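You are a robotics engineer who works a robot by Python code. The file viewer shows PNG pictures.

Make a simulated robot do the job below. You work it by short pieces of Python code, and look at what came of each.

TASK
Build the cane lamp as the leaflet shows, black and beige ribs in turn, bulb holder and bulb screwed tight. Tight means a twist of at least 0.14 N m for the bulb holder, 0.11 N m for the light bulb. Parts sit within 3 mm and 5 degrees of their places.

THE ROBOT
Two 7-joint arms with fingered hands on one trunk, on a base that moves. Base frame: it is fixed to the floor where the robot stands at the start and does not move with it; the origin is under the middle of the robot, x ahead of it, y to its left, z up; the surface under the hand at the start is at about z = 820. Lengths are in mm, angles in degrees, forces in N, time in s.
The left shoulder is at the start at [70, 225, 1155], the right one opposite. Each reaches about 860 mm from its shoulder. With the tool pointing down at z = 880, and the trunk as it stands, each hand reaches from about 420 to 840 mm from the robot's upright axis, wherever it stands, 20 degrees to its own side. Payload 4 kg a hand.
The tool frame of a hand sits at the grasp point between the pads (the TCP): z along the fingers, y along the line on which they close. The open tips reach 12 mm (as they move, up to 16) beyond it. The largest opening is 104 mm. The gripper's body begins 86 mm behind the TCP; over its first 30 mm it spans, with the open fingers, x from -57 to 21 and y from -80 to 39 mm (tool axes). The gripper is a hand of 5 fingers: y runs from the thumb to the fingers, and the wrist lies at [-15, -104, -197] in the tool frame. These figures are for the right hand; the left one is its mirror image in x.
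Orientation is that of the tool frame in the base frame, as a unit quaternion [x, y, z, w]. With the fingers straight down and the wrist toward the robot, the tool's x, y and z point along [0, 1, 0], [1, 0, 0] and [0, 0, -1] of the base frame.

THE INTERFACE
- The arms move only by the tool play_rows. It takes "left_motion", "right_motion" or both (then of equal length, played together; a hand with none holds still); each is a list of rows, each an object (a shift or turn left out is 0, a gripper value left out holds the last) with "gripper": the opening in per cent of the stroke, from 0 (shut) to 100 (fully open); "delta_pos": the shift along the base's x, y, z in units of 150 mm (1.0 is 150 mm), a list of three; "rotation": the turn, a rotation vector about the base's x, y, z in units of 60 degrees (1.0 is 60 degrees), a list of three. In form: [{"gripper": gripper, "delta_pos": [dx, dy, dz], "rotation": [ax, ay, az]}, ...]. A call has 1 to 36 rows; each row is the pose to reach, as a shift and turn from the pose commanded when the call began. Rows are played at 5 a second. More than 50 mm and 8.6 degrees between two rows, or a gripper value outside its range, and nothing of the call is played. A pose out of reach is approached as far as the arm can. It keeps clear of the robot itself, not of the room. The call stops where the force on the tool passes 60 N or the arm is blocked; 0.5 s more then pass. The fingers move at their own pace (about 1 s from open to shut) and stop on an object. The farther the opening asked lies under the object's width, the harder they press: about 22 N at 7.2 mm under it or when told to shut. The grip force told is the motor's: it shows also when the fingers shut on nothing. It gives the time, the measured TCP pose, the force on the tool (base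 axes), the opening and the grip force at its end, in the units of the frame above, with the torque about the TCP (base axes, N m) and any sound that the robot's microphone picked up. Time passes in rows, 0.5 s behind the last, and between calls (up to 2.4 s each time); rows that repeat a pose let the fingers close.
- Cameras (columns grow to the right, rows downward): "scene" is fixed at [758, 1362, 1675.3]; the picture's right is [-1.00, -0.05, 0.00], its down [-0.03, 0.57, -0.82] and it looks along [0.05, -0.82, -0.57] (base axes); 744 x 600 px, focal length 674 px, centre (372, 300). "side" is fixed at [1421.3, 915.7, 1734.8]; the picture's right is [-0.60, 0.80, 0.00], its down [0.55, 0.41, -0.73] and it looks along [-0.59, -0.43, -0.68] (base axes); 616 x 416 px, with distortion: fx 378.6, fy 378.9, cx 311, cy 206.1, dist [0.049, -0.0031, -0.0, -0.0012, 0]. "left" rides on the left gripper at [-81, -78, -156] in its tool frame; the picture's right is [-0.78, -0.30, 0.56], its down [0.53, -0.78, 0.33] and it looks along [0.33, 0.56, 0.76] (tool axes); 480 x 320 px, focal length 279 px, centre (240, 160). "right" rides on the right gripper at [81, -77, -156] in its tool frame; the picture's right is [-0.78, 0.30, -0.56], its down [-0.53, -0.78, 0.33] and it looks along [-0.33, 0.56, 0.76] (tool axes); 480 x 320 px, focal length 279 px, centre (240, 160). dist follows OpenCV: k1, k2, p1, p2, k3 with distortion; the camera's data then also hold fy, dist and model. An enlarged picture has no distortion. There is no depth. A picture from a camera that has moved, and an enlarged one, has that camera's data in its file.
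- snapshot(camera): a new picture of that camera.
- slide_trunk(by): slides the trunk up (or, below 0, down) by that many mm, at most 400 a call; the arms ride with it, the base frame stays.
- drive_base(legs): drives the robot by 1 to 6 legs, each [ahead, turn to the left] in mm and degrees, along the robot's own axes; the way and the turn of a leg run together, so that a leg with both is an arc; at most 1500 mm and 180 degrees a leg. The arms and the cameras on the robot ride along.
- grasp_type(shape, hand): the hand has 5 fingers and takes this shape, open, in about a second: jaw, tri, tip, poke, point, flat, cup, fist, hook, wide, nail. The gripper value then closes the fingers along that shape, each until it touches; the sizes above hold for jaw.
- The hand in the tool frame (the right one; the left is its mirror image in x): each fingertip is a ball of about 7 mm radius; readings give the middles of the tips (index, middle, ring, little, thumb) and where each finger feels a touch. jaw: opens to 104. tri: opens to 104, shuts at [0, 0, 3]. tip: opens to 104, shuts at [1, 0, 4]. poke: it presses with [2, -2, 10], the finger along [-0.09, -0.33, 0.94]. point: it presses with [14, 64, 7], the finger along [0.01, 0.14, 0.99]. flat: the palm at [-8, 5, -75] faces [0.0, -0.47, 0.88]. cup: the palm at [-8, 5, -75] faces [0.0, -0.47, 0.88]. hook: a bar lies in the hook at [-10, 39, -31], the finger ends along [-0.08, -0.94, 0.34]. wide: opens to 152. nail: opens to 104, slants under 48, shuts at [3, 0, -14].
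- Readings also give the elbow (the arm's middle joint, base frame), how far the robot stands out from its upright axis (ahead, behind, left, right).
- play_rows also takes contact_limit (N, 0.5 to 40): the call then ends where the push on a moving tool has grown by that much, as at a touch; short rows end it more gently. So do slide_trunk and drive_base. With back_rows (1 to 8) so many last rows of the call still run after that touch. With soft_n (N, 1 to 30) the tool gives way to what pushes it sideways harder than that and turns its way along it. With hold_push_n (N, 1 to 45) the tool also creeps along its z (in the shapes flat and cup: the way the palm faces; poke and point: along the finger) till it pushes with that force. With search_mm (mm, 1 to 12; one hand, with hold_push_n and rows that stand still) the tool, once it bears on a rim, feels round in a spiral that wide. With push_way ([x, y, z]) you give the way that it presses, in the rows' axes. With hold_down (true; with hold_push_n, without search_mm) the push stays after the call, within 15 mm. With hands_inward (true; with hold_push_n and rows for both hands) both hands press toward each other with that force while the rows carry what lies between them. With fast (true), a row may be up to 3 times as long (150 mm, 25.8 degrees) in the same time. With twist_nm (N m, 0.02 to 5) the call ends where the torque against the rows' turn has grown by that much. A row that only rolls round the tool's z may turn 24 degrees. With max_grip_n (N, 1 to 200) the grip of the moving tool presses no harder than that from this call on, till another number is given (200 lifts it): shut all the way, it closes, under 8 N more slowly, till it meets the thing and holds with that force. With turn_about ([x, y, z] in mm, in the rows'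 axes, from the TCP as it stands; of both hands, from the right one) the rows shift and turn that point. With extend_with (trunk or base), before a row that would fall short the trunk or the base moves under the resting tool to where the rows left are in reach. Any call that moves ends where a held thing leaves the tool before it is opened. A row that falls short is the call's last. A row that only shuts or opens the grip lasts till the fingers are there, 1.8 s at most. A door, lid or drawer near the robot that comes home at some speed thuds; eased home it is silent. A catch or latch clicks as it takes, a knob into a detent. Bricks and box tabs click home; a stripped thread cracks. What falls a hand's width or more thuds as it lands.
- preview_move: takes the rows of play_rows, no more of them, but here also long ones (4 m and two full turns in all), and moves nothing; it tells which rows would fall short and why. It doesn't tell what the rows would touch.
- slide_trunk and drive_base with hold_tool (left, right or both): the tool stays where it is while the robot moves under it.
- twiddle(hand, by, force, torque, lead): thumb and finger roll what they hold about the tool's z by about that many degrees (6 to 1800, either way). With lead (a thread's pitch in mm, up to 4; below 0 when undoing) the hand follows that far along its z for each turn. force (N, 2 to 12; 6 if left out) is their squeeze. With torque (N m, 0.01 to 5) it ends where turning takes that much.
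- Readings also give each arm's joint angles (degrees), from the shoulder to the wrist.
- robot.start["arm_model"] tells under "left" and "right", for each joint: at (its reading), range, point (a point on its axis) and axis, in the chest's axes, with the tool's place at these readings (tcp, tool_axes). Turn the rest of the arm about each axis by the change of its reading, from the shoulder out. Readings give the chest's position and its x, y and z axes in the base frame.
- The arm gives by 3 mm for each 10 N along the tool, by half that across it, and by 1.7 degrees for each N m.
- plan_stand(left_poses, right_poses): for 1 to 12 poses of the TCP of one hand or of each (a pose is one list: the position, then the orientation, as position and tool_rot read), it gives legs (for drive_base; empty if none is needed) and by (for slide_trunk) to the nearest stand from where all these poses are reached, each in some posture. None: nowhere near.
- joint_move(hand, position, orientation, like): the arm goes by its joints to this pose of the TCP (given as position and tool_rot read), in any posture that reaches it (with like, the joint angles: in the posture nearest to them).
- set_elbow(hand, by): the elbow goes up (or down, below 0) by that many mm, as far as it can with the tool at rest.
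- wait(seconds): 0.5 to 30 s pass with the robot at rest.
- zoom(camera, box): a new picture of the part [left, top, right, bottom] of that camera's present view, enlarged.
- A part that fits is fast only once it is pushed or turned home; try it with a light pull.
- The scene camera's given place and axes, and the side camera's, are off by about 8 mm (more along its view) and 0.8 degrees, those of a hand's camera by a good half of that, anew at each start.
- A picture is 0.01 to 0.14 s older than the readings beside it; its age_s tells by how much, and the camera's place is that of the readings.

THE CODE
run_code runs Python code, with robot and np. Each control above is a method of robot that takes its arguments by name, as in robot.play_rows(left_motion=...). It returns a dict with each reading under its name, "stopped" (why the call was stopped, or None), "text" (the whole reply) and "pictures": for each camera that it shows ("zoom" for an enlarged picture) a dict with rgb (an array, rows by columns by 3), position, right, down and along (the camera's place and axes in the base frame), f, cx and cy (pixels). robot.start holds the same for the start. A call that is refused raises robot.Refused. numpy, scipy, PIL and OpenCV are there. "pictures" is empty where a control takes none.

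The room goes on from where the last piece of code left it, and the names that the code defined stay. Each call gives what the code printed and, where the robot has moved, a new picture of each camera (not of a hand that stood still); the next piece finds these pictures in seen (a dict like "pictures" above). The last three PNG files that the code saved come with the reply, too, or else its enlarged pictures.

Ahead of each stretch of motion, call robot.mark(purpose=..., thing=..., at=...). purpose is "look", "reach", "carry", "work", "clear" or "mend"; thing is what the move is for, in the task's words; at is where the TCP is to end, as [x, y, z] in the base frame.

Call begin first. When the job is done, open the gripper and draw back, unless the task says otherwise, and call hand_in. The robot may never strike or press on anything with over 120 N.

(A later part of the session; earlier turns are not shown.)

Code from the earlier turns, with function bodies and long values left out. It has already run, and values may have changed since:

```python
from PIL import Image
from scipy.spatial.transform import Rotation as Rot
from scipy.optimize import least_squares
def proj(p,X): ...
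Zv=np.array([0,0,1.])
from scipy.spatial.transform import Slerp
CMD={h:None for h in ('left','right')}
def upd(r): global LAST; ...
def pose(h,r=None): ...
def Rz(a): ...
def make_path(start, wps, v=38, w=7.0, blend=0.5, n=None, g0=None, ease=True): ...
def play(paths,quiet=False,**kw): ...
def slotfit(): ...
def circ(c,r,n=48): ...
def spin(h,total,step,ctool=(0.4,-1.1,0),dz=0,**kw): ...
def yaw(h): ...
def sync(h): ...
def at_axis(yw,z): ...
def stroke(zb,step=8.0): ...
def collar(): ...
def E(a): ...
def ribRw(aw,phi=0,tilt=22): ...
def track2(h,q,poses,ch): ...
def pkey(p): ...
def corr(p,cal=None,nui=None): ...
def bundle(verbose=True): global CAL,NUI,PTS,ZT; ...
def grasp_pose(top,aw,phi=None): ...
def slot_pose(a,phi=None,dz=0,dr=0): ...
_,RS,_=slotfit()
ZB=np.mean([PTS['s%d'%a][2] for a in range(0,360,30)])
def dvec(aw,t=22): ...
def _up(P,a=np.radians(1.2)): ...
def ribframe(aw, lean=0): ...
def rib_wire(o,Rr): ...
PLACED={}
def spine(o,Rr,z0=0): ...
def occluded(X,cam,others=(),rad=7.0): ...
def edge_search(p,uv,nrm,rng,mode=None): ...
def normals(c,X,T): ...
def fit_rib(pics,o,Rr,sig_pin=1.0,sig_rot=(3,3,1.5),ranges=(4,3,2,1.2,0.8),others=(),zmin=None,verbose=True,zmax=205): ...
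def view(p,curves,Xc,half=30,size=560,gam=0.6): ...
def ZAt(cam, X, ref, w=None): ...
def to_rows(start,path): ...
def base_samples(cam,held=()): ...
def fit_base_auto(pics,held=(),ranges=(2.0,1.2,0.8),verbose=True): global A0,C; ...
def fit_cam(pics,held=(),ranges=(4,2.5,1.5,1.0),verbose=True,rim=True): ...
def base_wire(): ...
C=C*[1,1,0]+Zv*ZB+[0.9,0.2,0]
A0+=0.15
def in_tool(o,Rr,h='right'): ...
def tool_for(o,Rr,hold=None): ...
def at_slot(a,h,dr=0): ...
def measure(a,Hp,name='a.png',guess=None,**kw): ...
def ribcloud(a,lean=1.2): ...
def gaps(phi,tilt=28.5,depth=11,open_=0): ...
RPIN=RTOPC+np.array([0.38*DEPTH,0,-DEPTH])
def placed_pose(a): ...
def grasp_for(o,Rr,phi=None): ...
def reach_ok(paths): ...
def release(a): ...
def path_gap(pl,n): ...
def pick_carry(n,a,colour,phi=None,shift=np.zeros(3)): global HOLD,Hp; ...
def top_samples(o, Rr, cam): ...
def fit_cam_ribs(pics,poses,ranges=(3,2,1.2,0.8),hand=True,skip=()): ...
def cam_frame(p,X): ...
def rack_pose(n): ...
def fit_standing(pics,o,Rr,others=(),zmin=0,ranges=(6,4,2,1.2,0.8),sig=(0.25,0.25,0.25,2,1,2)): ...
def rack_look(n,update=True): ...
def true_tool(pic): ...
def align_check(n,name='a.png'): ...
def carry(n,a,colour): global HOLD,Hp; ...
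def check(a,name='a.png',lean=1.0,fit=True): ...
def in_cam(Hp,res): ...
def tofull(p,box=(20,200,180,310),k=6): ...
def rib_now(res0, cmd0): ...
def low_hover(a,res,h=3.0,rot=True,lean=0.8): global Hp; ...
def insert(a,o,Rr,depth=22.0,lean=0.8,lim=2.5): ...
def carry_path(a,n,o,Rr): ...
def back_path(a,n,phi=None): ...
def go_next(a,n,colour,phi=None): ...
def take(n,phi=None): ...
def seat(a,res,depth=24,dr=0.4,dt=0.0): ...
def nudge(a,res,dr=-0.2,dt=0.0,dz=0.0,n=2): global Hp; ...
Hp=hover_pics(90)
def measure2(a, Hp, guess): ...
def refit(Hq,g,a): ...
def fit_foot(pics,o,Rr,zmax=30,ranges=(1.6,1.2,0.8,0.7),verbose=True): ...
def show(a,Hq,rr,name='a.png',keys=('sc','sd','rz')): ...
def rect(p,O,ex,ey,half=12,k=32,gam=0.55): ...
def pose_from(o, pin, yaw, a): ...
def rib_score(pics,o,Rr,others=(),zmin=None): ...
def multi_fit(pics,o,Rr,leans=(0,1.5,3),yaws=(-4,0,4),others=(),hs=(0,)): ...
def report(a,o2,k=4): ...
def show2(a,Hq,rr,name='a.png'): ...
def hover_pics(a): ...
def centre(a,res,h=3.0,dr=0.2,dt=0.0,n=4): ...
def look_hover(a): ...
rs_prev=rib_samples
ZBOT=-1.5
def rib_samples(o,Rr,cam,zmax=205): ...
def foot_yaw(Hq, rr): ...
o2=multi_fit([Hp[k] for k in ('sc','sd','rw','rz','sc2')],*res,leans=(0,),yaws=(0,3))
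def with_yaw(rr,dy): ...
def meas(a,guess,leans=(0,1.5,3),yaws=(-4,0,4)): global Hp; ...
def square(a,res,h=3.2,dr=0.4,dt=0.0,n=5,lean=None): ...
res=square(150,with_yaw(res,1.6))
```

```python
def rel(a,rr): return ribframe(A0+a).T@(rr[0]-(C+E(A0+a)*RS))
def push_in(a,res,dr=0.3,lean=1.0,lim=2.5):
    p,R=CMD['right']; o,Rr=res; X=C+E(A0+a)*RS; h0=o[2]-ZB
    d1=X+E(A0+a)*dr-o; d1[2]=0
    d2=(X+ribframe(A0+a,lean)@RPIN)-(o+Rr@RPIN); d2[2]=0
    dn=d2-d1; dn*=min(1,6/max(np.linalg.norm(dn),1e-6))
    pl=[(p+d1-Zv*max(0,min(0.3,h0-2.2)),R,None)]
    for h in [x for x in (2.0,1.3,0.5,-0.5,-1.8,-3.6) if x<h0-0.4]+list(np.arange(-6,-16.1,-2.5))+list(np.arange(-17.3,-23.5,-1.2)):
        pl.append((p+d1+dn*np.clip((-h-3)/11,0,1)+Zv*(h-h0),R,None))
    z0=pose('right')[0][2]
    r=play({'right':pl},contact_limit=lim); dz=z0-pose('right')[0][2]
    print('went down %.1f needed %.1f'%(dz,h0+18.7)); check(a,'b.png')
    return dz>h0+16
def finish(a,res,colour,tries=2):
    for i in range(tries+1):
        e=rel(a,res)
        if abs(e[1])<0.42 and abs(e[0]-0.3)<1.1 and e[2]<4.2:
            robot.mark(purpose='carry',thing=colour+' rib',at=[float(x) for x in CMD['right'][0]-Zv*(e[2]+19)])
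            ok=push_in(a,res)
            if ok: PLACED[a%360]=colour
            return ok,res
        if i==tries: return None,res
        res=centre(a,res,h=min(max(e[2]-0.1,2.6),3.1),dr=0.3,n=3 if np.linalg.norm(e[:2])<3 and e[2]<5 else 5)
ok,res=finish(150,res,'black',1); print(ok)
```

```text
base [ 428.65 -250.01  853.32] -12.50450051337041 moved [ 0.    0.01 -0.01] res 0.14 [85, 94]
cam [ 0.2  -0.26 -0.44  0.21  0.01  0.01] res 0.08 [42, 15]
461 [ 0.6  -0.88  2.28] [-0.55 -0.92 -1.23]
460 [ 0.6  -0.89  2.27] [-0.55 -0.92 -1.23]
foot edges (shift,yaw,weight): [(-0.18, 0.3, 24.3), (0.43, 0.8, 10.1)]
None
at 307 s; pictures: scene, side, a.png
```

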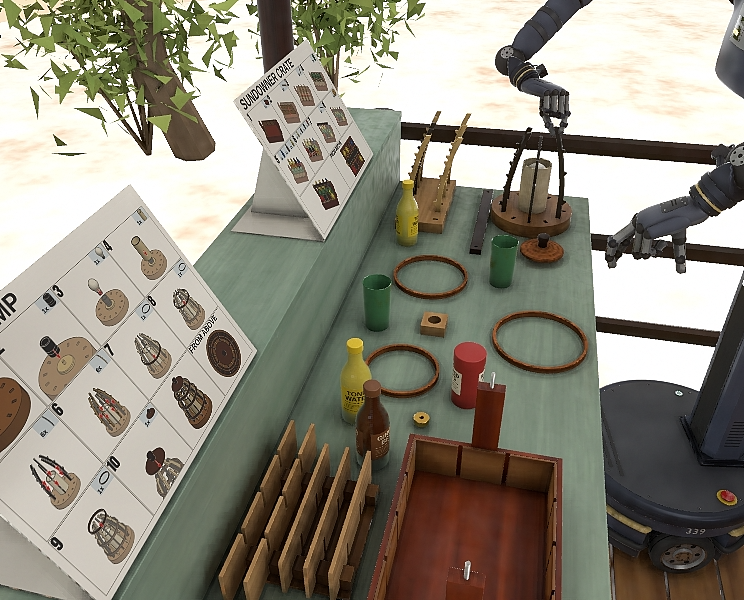

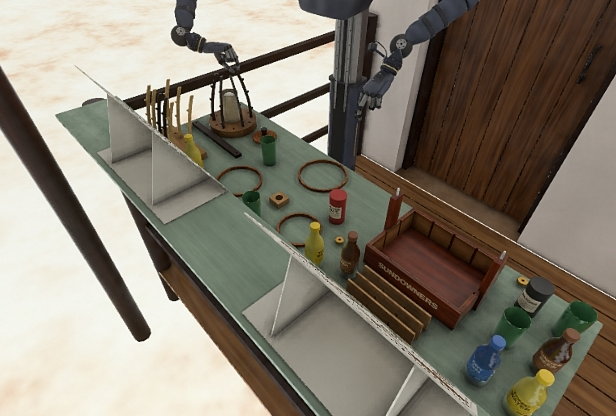

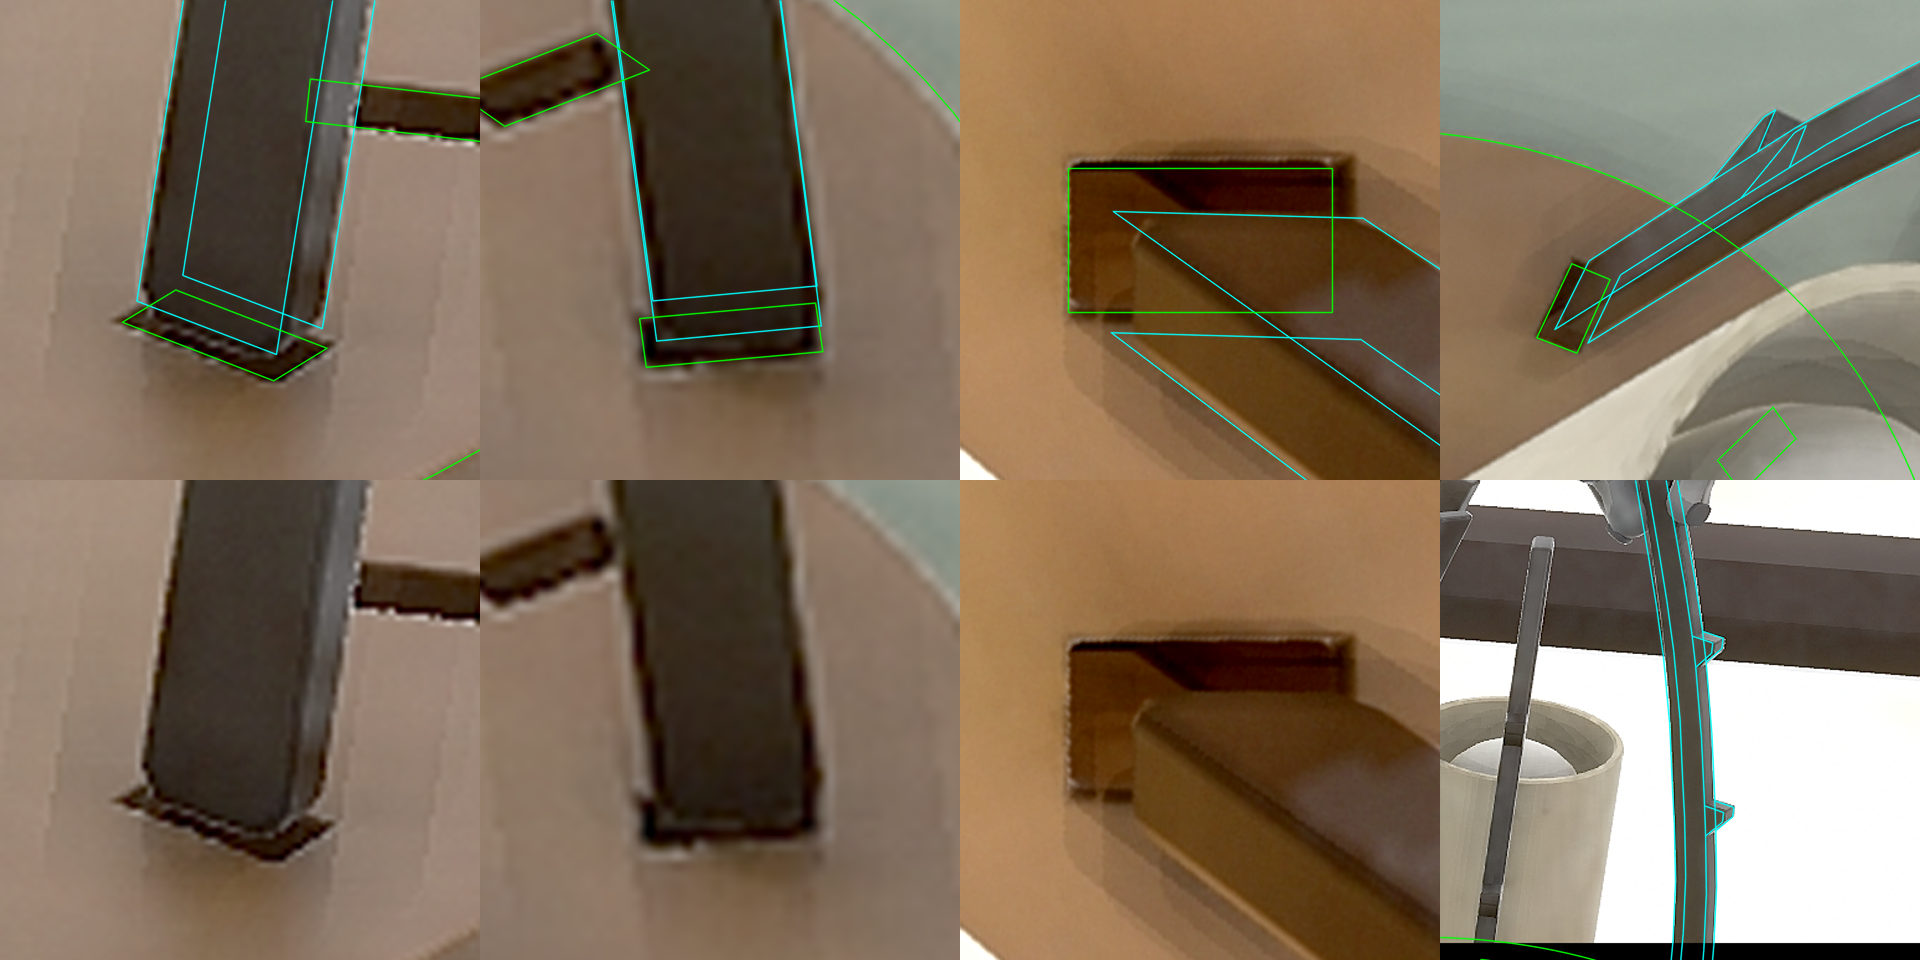

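```python
HIST=[(Hp,res,CMD['right'])]
H2=hover_pics(150); X=C+E(A0+150)*RS
for k in ('rz','rw','sc'): print(k,np.abs(H2[k]['rgb'].astype(float)-Hp[k]['rgb']).mean(),H2[k].get('age_s'),H2[k]['position'],Hp[k]['position'])
a1=rect(Hp['rz'],X,E(A0+150),E(A0+240)); a2=rect(H2['rz'],X,E(A0+150),E(A0+240))
Image.fromarray(np.hstack([a1,a2])).save('a.png')
r=robot.snapshot(camera='right'); print(r['text'][:300])
```

```text
rz 4.26345703125 0.046 [ 413.5 -399.2 1152.2] [ 413.5 -399.2 1152.2]
rw 5.248042534722222 0.046 [ 413.5 -399.2 1152.2] [ 413.5 -399.2 1152.2]
sc 0.7304599761051374 0.042 [ 758.  1362.  1675.3] [ 758.  1362.  1675.3]
taken
at 307 s; pictures: a.png
```

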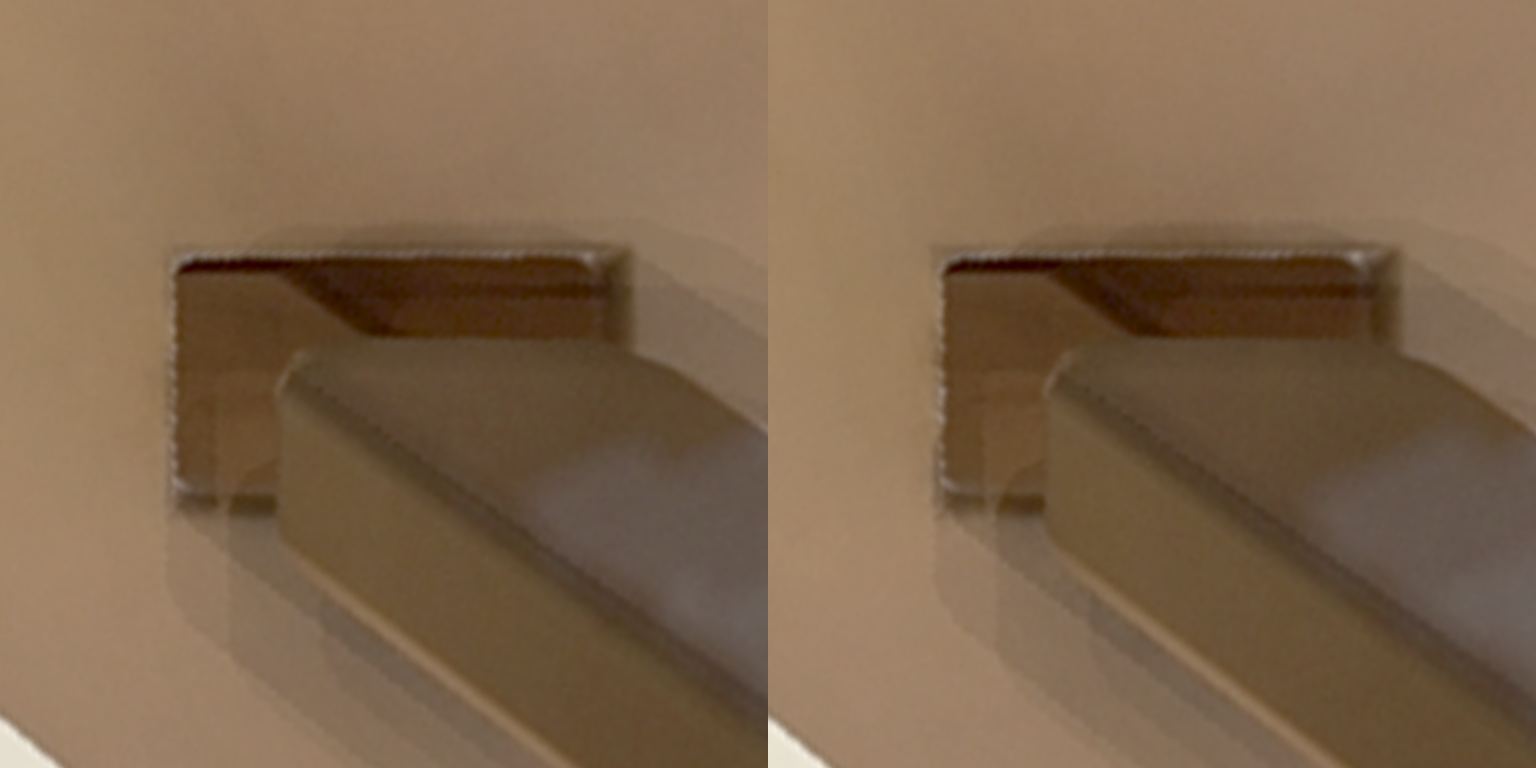

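```python
upd(robot.wait(seconds=1.0))
res=meas(150,res,leans=(0,),yaws=(0,)); HIST.append((Hp,res,CMD['right']))
T1=true_tool(HIST[-2][0]['rw']); T2=true_tool(Hp['rw']); F=ribframe(A0+150)
print('tool shift (rad,tang,z)',F.T@(T2[0]-T1[0]),'rot',np.degrees(F.T@Rot.from_matrix(T2[1]@T1[1].T).as_rotvec()))
Image.fromarray(np.hstack([HIST[-2][0]['rz']['rgb'],Hp['rz']['rgb']])).save('b.png')
```

```text
base [ 428.65 -250.01  853.32] -12.500693599404869 moved [ 0. -0.  0.] res 0.13 [84, 94]
cam [ 0.27 -0.53 -0.27  0.13  0.03  0.02] res 0.10 [42, 16]
483 [ 0.54 -0.34  2.34] [-0.39 -0.88 -1.26]
483 [ 0.54 -0.34  2.35] [-0.38 -0.88 -1.34]
foot edges (shift,yaw,weight): [(-0.17, 0.4, 23.1), (0.34, 2.7, 5.6)]
tool shift (rad,tang,z) [ 0.17 -0.04  0.04] rot [ 0.01  0.04 -0.07]
at 308 s; pictures: scene, side, a.png, b.png
```

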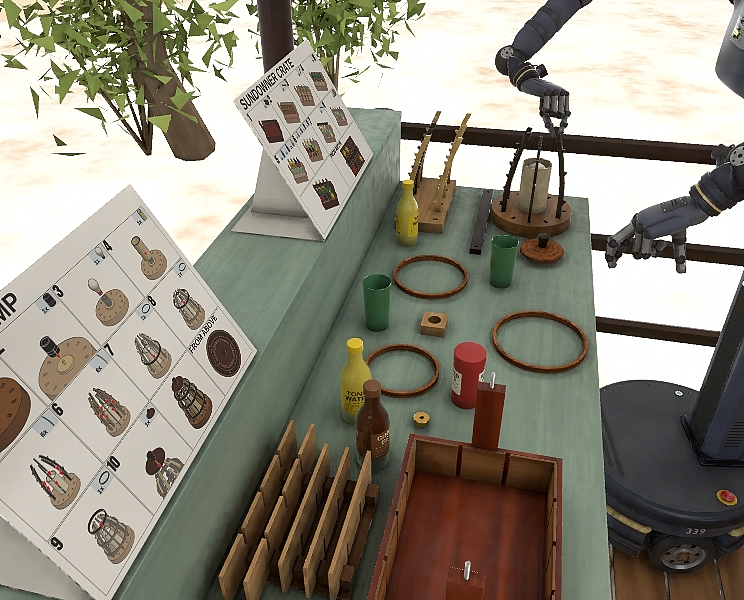

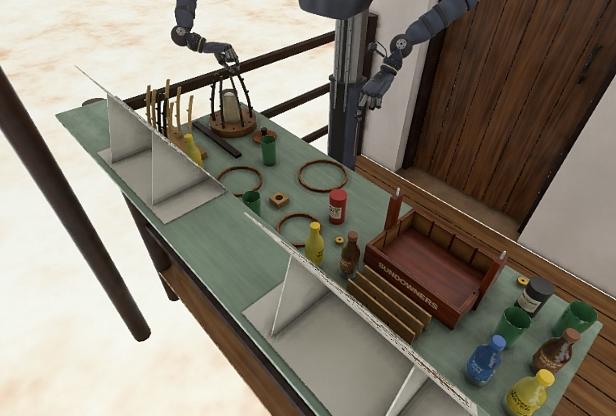

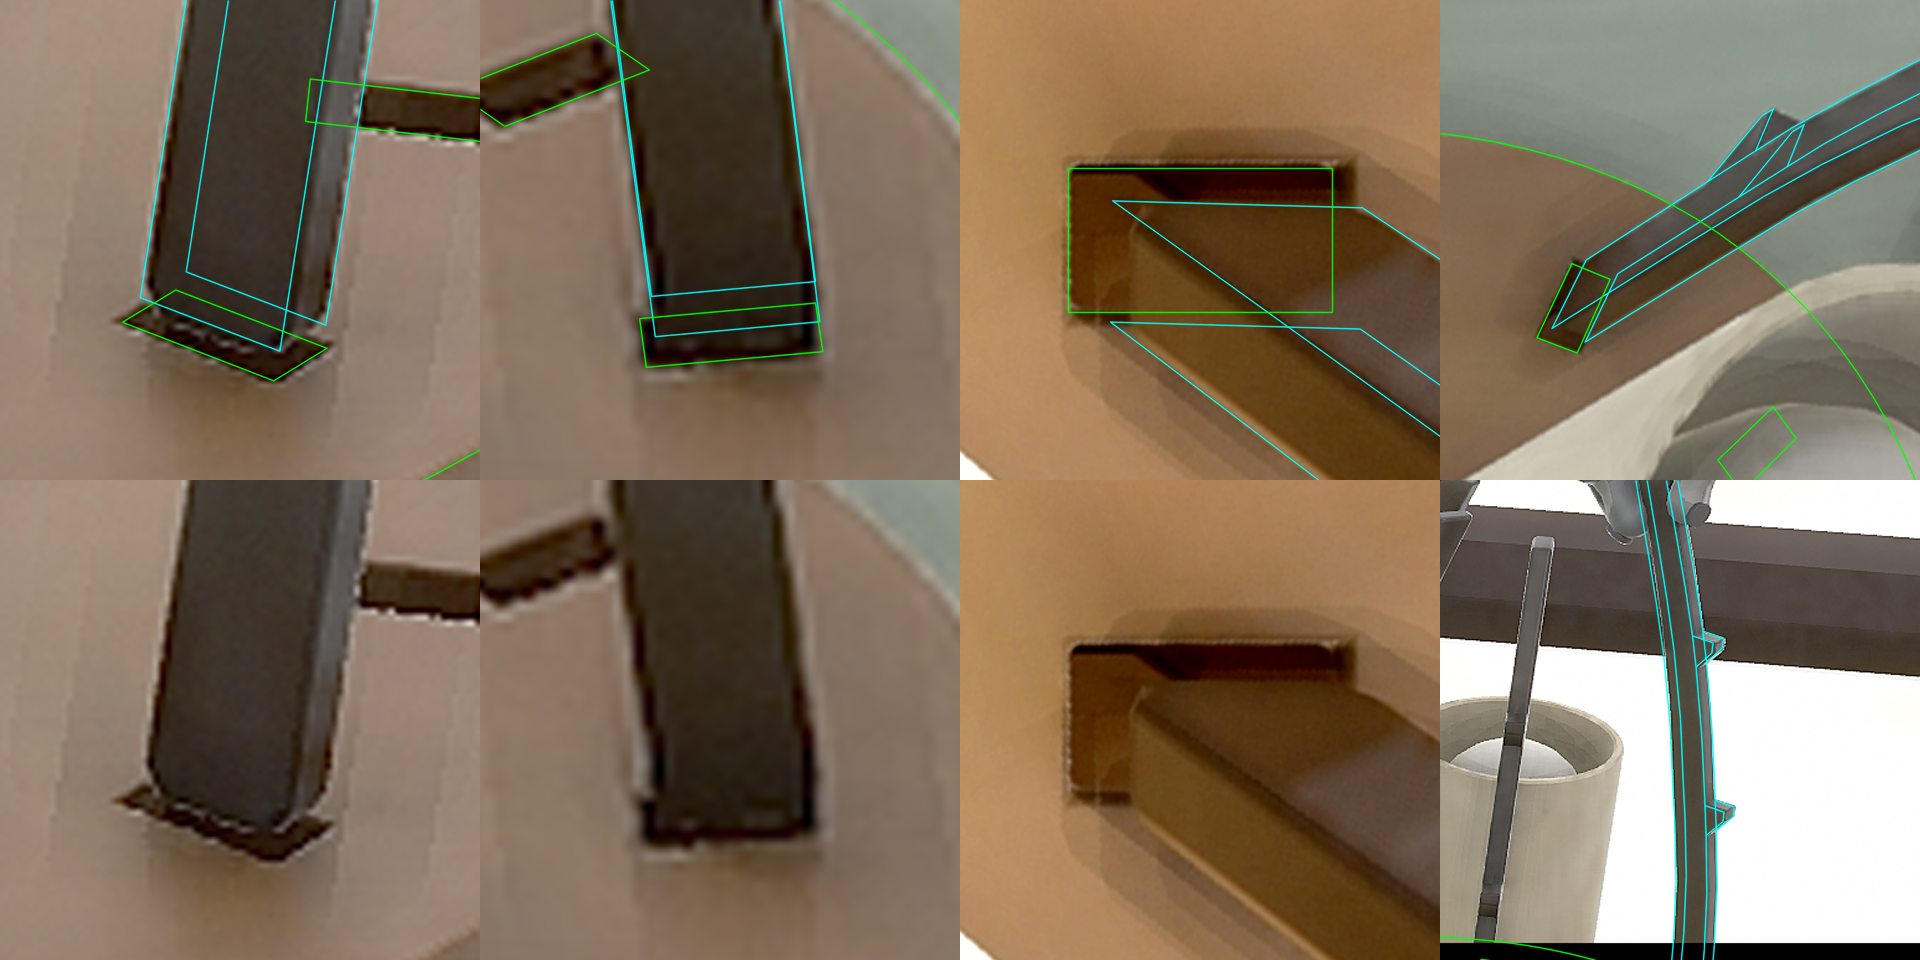

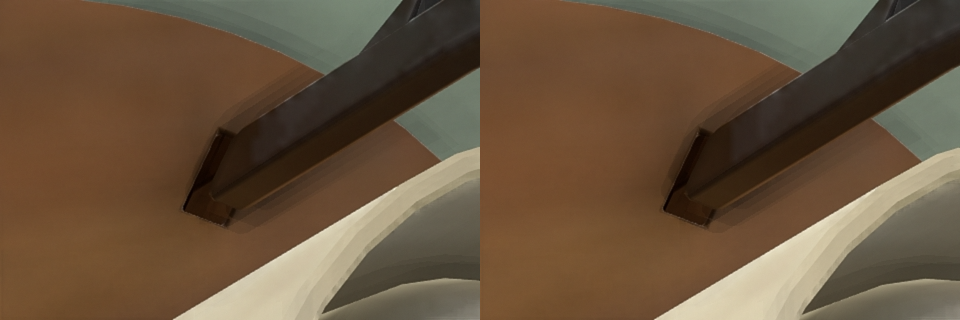

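```python
def push_in(a,res,dr=0.3,lean=1.0,lim=2.5):
    p,R=CMD['right']; o,Rr=res; X=C+E(A0+a)*RS; h0=o[2]-ZB
    d1=X+E(A0+a)*dr-o; d1[2]=0
    d2=(X+ribframe(A0+a,lean)@RPIN)-(o+Rr@RPIN); d2[2]=0
    dn=d2-d1; dn*=min(1,6/max(np.linalg.norm(dn),1e-6))
    k=int(np.clip(round(2+2*np.linalg.norm(d1)+(h0-2)*0.4),3,7)); pl=[]
    for i in range(1,k+1):
        u=i/k; pl.append((p+d1*(3*u*u-2*u**3)-Zv*(h0-min(h0,1.9))*u,R,None))
    for h in [1.3,0.5,-0.5,-1.8,-3.6]+list(np.arange(-6,-16.1,-2.5))+list(np.arange(-17.3,-23.5,-1.2)):
        pl.append((p+d1+dn*np.clip((-h-3)/11,0,1)+Zv*(h-h0),R,None))
    z0=pose('right')[0][2]
    r=play({'right':pl},contact_limit=lim); dz=z0-pose('right')[0][2]
    print('went down %.1f needed %.1f'%(dz,h0+18.7)); check(a,'b.png')
    return dz>h0+16
ok,res=finish(150,res,'black',0); print(ok)
```

```text
STOPPED: stopped in row 8 (right hand): the force on the tool changed by as much as was asked; the commanded pose now lies on the row's line, as far along as the tool got
t310.5 right [ 399.8 -225.2 1073.4] err [0. 0. 0.] [0. 0. 0.] F [0.1, -0.2, 1.6] M [-0.02, 0.0, 0.01] w 11.1 gf 5.7 q [  82   51 -122   78  -20   80   37] elb [ 286 -472 1390]
    right_touch: [[1.4, 5.9, 2.4], -, -, -, [0.0, -6.0, 3.3]]
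    right joints allow a turn about the tool's z of: [110.0, -240.0]
    stopped in row 8 (right hand): the force on the tool changed by as much as was asked; the commanded pose now lies on the row's line, as far along as the tool got
went down 2.0 needed 21.0
False
at 311 s; pictures: scene, side, b.png
```

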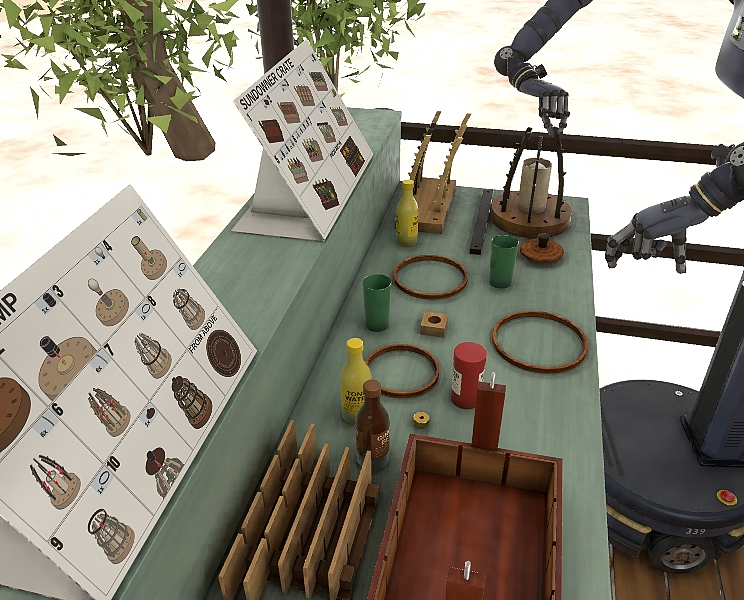

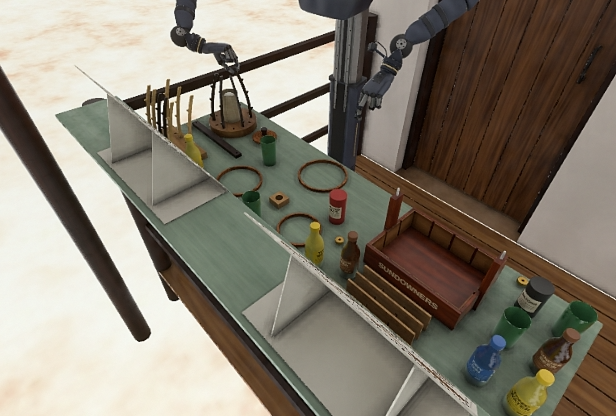

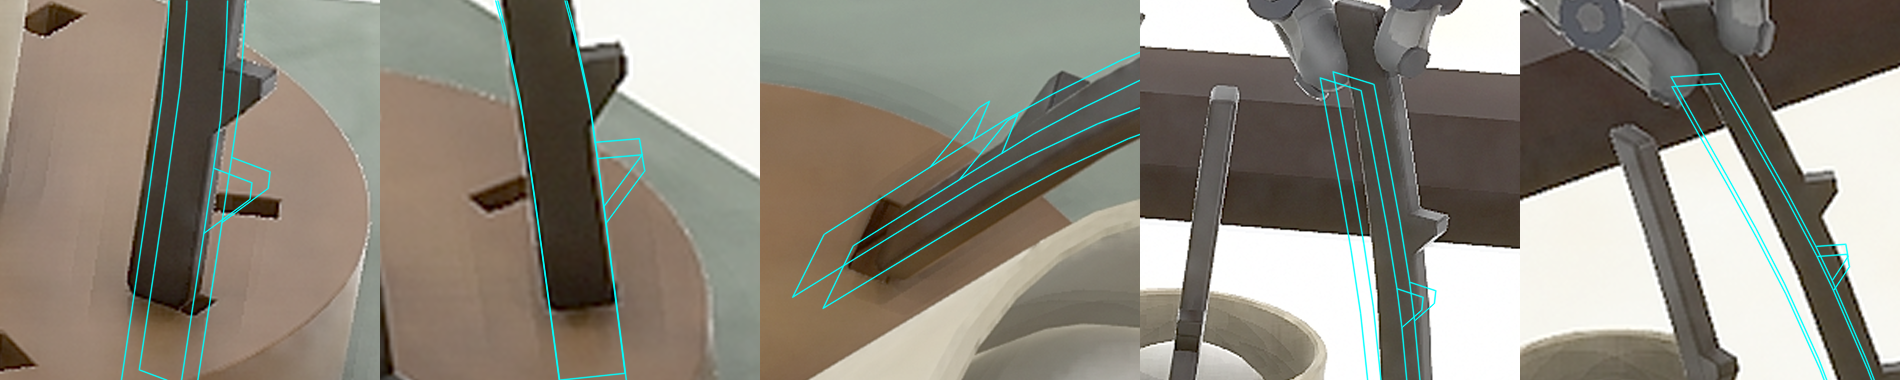

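```python
res_c=meas(150,(res[0]-Zv*1.0,res[1]),leans=(0,),yaws=(0,)); HIST.append((Hp,res_c,CMD['right']))
T1=true_tool(HIST[-2][0]['rw']); T2=true_tool(Hp['rw']); F=ribframe(A0+150)
print('tool shift (rad,tang,z)',F.T@(T2[0]-T1[0]),'rot',np.degrees(F.T@Rot.from_matrix(T2[1]@T1[1].T).as_rotvec()))
```

```text
base [ 428.64 -250.01  853.32] -12.506848792393967 moved [-0.01  0.   -0.01] res 0.13 [85, 94]
cam [-0.01 -0.69 -0.24  0.07 -0.01  0.04] res 0.07 [40, 15]
503 [-0.79 -2.66  1.91] [-1.22 -1.03  1.58]
503 [-0.79 -2.66  1.92] [-1.21 -1.03  1.5 ]
foot edges (shift,yaw,weight): [(-0.01, -2.7, 18.5), (0.09, -7.0, 10.7)]
tool shift (rad,tang,z) [-2.02 -0.34 -0.73] rot [ 0.09  0.05 -0.04]
at 311 s; pictures: a.png
```

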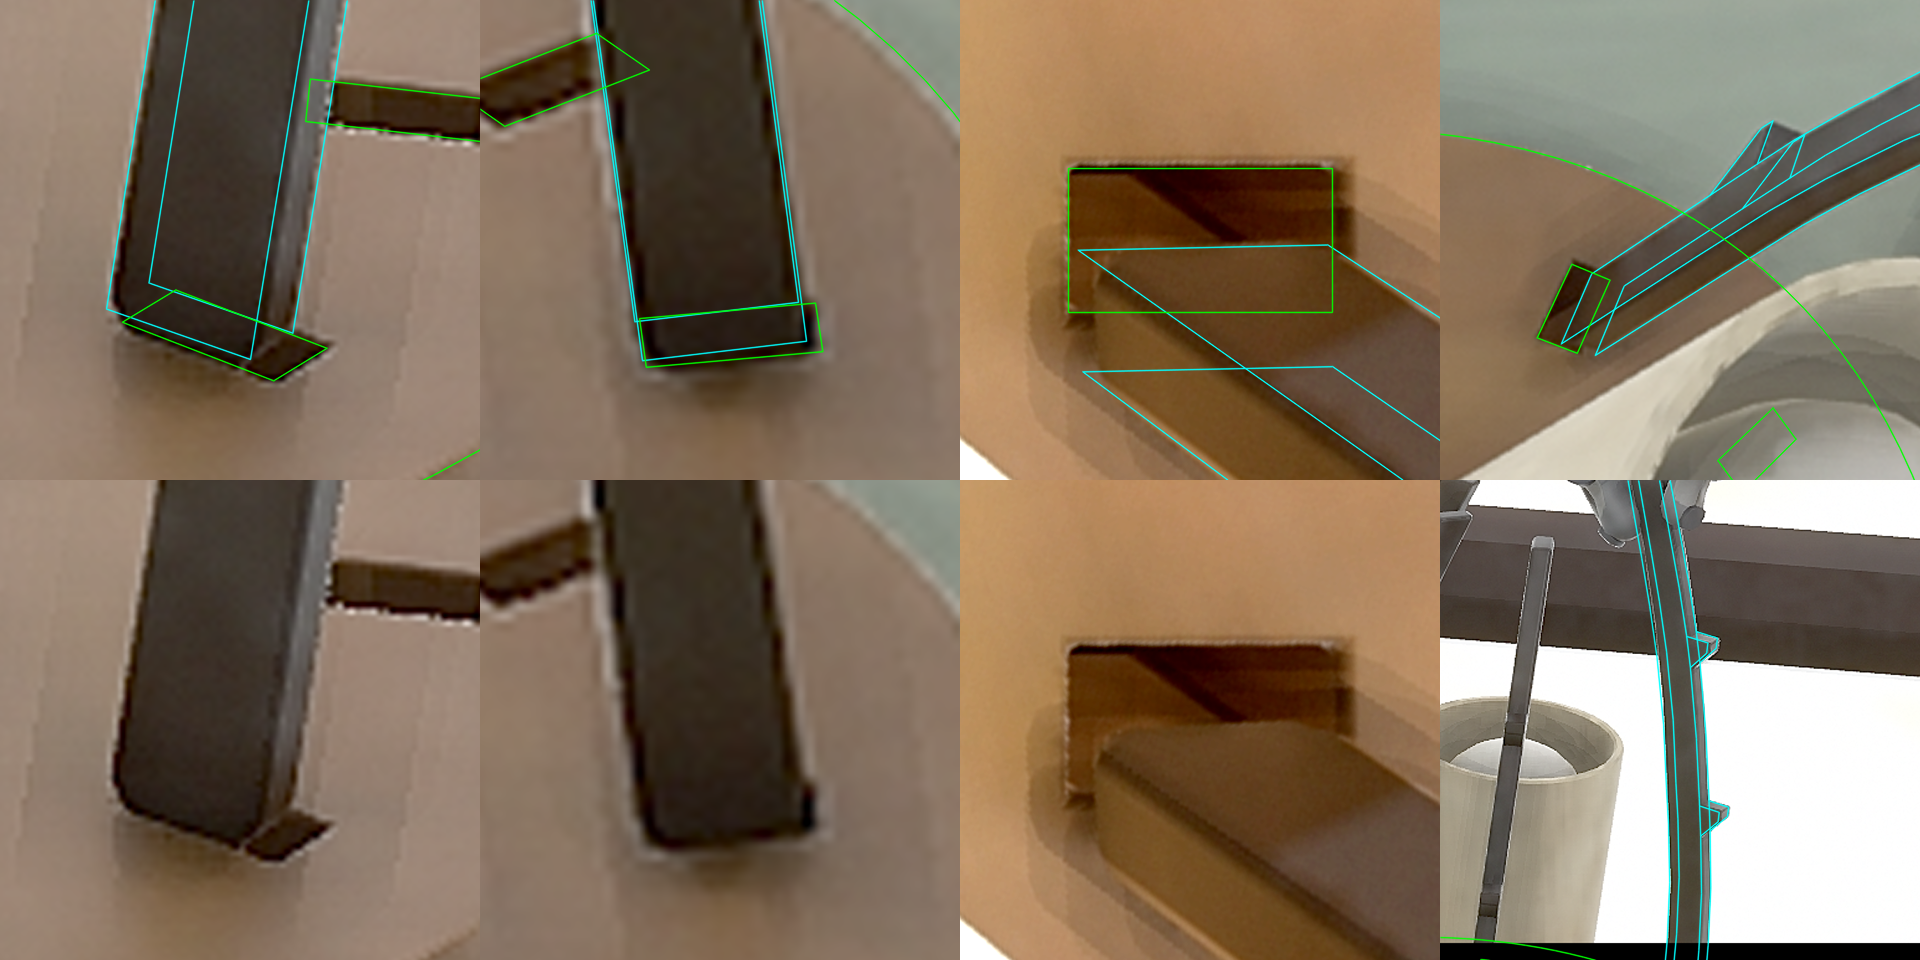

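```python
def glide(d,n=4,hold=4,R1=None):
    p,R=CMD['right']; pl=[]
    sl=Slerp([0,1],Rot.from_matrix([R,R if R1 is None else R1]))
    for i in range(1,n+1):
        u=i/n; u=u-np.sin(2*np.pi*u)/(2*np.pi)*0.6; pl.append((p+d*u,sl(u).as_matrix(),None))
    r=play({'right':pl},quiet=True)
    if hold: upd(robot.wait(seconds=hold*0.25))
    return r
def look(a,guess,**k):
    global res
    res=meas(a,guess,**k); HIST.append((Hp,res,CMD['right']))
    if len(HIST)>1:
        T1=true_tool(HIST[-2][0]['rw']); T2=true_tool(Hp['rw']); F=ribframe(A0+a)
        print('tool shift',F.T@(T2[0]-T1[0]),'rot',np.degrees(F.T@Rot.from_matrix(T2[1]@T1[1].T).as_rotvec()),'asked',F.T@(CMD['right'][0]-HIST[-2][2][0]))
    return res
robot.mark(purpose='mend',thing='black rib',at=[float(x) for x in CMD['right'][0]+Zv*2.5])
glide(Zv*2.5+E(A0+150)*1.6+E(A0+240)*1.0,n=3,hold=6)
X=C+E(A0+150)*RS
res=look(150,(X+Zv*3,ribframe(A0+150,0.9)),leans=(0,1.5,-1.5),yaws=(0,))
```

```text
base [ 428.65 -250.02  853.32] -12.503566758927807 moved [ 0.01 -0.01  0.  ] res 0.13 [82, 94]
cam [ 0.33 -0.54 -0.93  0.17  0.03  0.03] res 0.09 [40, 15]
451 [2.26 1.18 2.92] [-0.36 -1.11 -1.23]
447 [2.27 1.18 2.8 ] [-0.32 -1.11 -1.46]
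foot edges (shift,yaw,weight): [(0.41, 1.6, 25.0), (0.66, 1.0, 0.7)]
tool shift [3.12 1.65 1.02] rot [-0.09 -0.02  0.11] asked [1.6 1.  2.5]
at 313 s; pictures: scene, right, side, a.png
```

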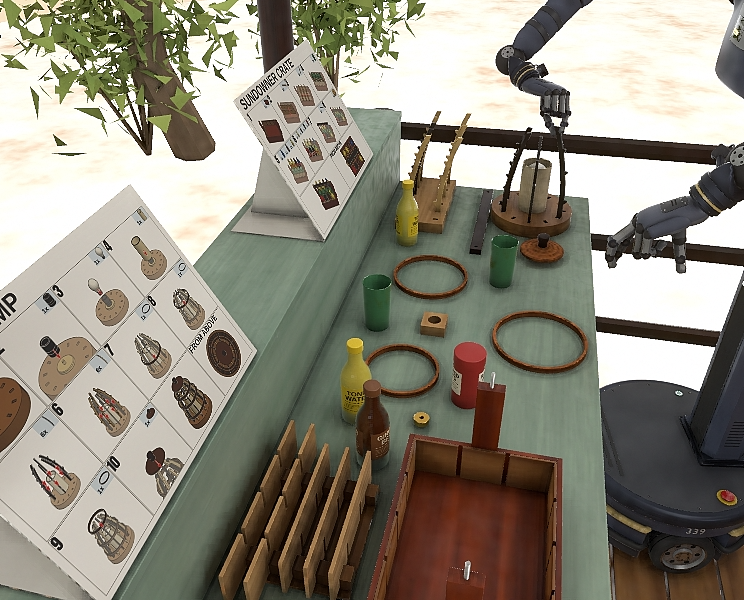

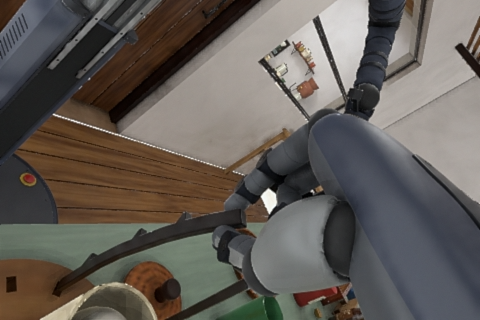

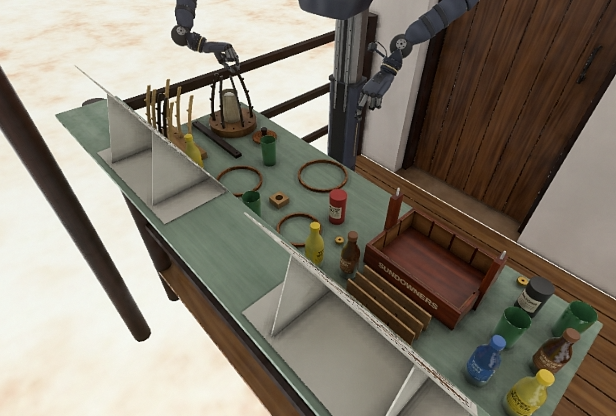

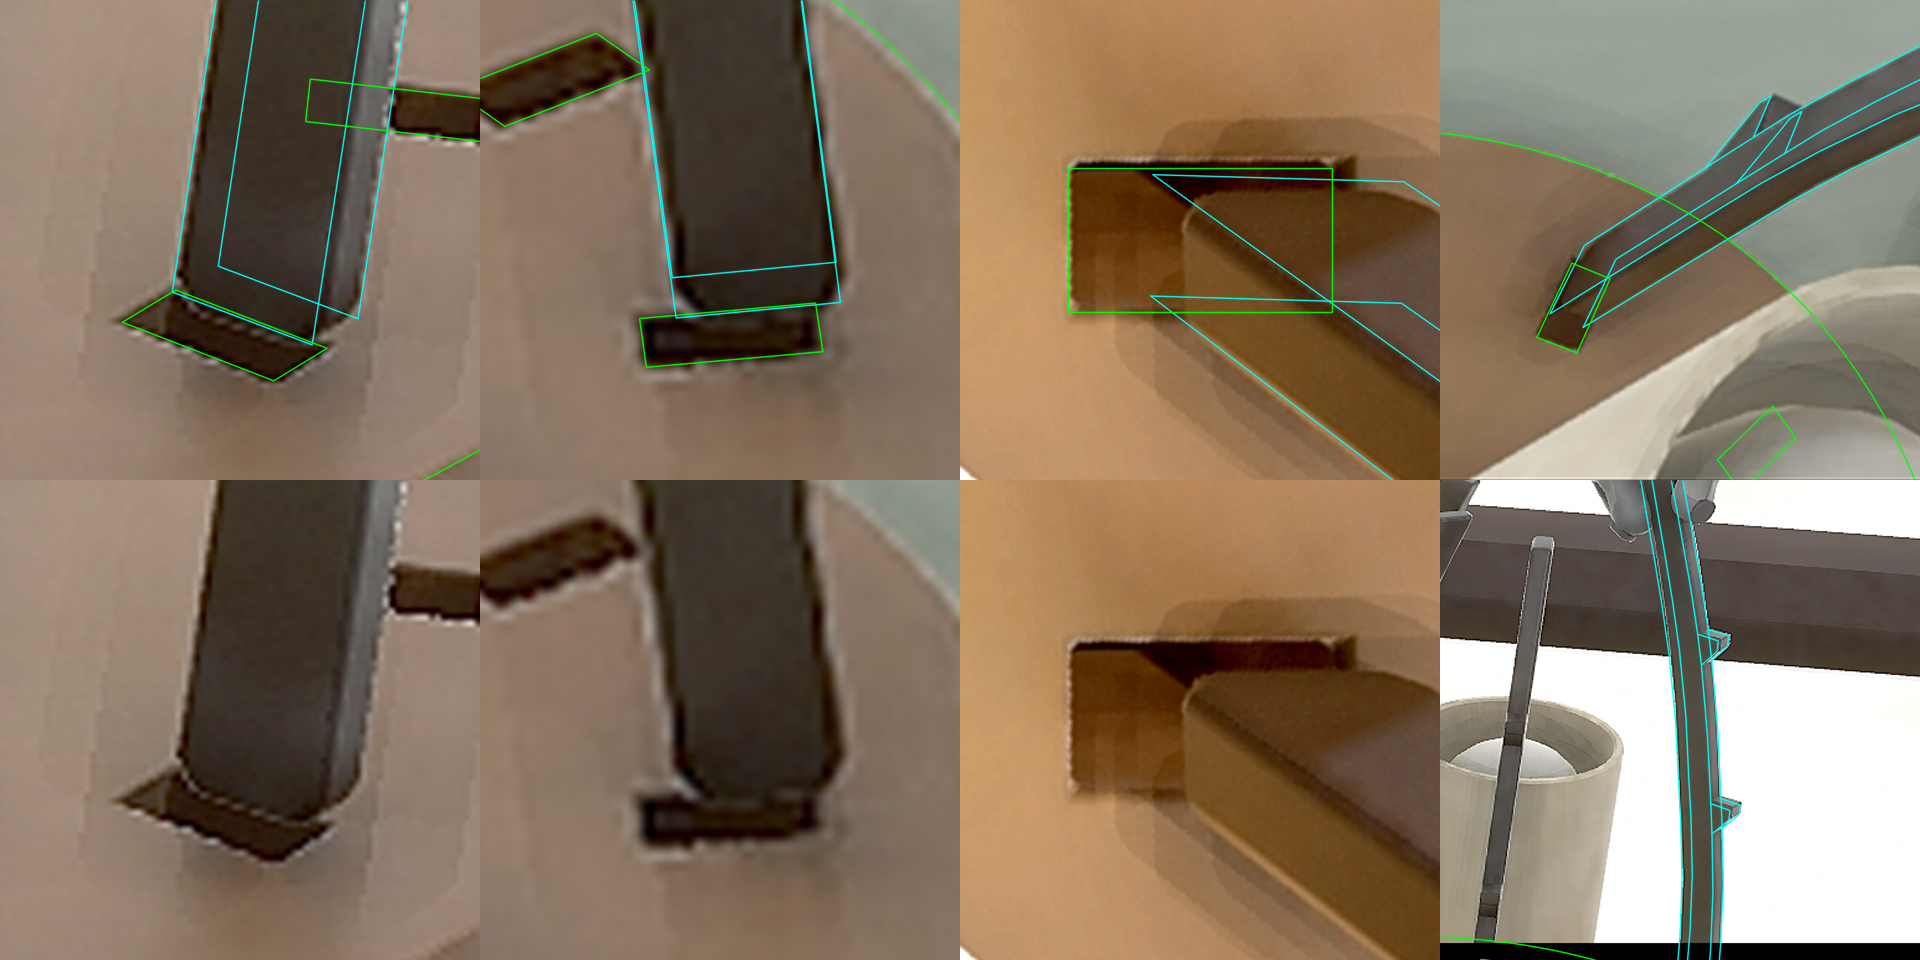

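```python
def local_foot(a,Hq,rr,verbose=True):
    pics=[Hq['sc'],Hq['sd'],Hq['rz']]; cs=[corr(p) for p in pics]; out=[]
    def sc_(o,Rr):
        tot=0
        for p,c,wt in zip(pics,cs,(1,0.6,2)):
            P,T=rib_samples(o,Rr,c['position'],52); X_=o+P@Rr.T; k=~occluded(X_,c['position'],())&(X_[:,2]>ZB-0.3)
            if not k.any(): continue
            uv,n=normals(c,X_[k],T[k]@Rr.T); sc=c['f']/np.mean((X_[k]-c['position'])@c['along'])
            s,w=edge_search(p,uv,n,max(2,0.7*sc)); tot+=wt*(w*np.exp(-0.5*(s/sc/0.25)**2)).sum()
        return tot
    for dz in (-1,0,1,2):
        o,Rr=rr; o=o+Zv*dz; x=np.zeros(6)
        def P_(x): return o+x[:3],Rr@Rot.from_rotvec(np.radians(x[3:])).as_matrix()
        for rg in (1.2,0.8,0.6,0.6):
            o1,R1=P_(x); data=[]
            for p,c,wt in zip(pics,cs,(1,0.7,1.7)):
                P,T=rib_samples(o1,R1,c['position'],52); X_=o1+P@R1.T; k=~occluded(X_,c['position'],())&(X_[:,2]>ZB-0.3); P,T,X_=P[k],T[k],X_[k]
                if len(P)==0: continue
                uv,n=normals(c,X_,T@R1.T); sc=c['f']/np.mean((X_-c['position'])@c['along'])
                s,w=edge_search(p,uv,n,max(1.6,rg*sc)); data.append((c,P,uv+n*s[:,None],n,w*wt,sc))
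            def f(x):
                o1,R1=P_(x); return np.concatenate([((proj(c,o1+P@R1.T)-tg)*n).sum(1)/sc*w/0.3 for c,P,tg,n,w,sc in data]+[x/np.array([2,2,2,0.15,0.15,1.5])])
            x=least_squares(f,x,loss='soft_l1').x
        g=P_(x); out.append((sc_(*g),g))
    out.sort(key=lambda t:-t[0])
    if verbose: report(a,out,verbose if verbose>1 else 1)
    return out[0][1]
for Hq,rr,_ in HIST:
    print('global',rel(150,rr)); g=local_foot(150,Hq,rr,3)
show2(150,Hp,g)
```

```text
global [ 0.61 -0.89  2.28]
176 [ 0.93 -1.06  2.  ] [-1.18 -1.8  -1.85]
176 [ 0.64 -0.81  2.74] [-0.63 -1.11 -1.89]
175 [ 1.02 -1.16  1.62] [-1.41 -2.08 -2.11]
global [ 0.54 -0.34  2.34]
181 [ 0.82 -0.49  2.11] [-0.87 -1.56 -1.7 ]
175 [ 0.52 -0.27  2.82] [-0.45 -0.96 -1.98]
172 [ 1.01 -0.7   1.51] [-1.38 -2.12 -1.98]
global [-0.77 -2.67  1.91]
198 [-0.64 -2.66  2.06] [-0.89 -1.19  0.22]
197 [-0.66 -2.75  1.95] [-1.33 -1.22  1.72]
196 [-0.67 -2.71  1.91] [-1.29 -1.21  1.73]
global [2.26 1.18 2.92]
186 [2.77 0.54 3.59] [-0.92 -1.67 -0.76]
168 [2.13 1.39 2.8 ] [ 0.08 -1.2  -1.14]
168 [2.14 1.4  2.82] [ 0.08 -1.21 -1.13]
at 313 s; pictures: a.png
```

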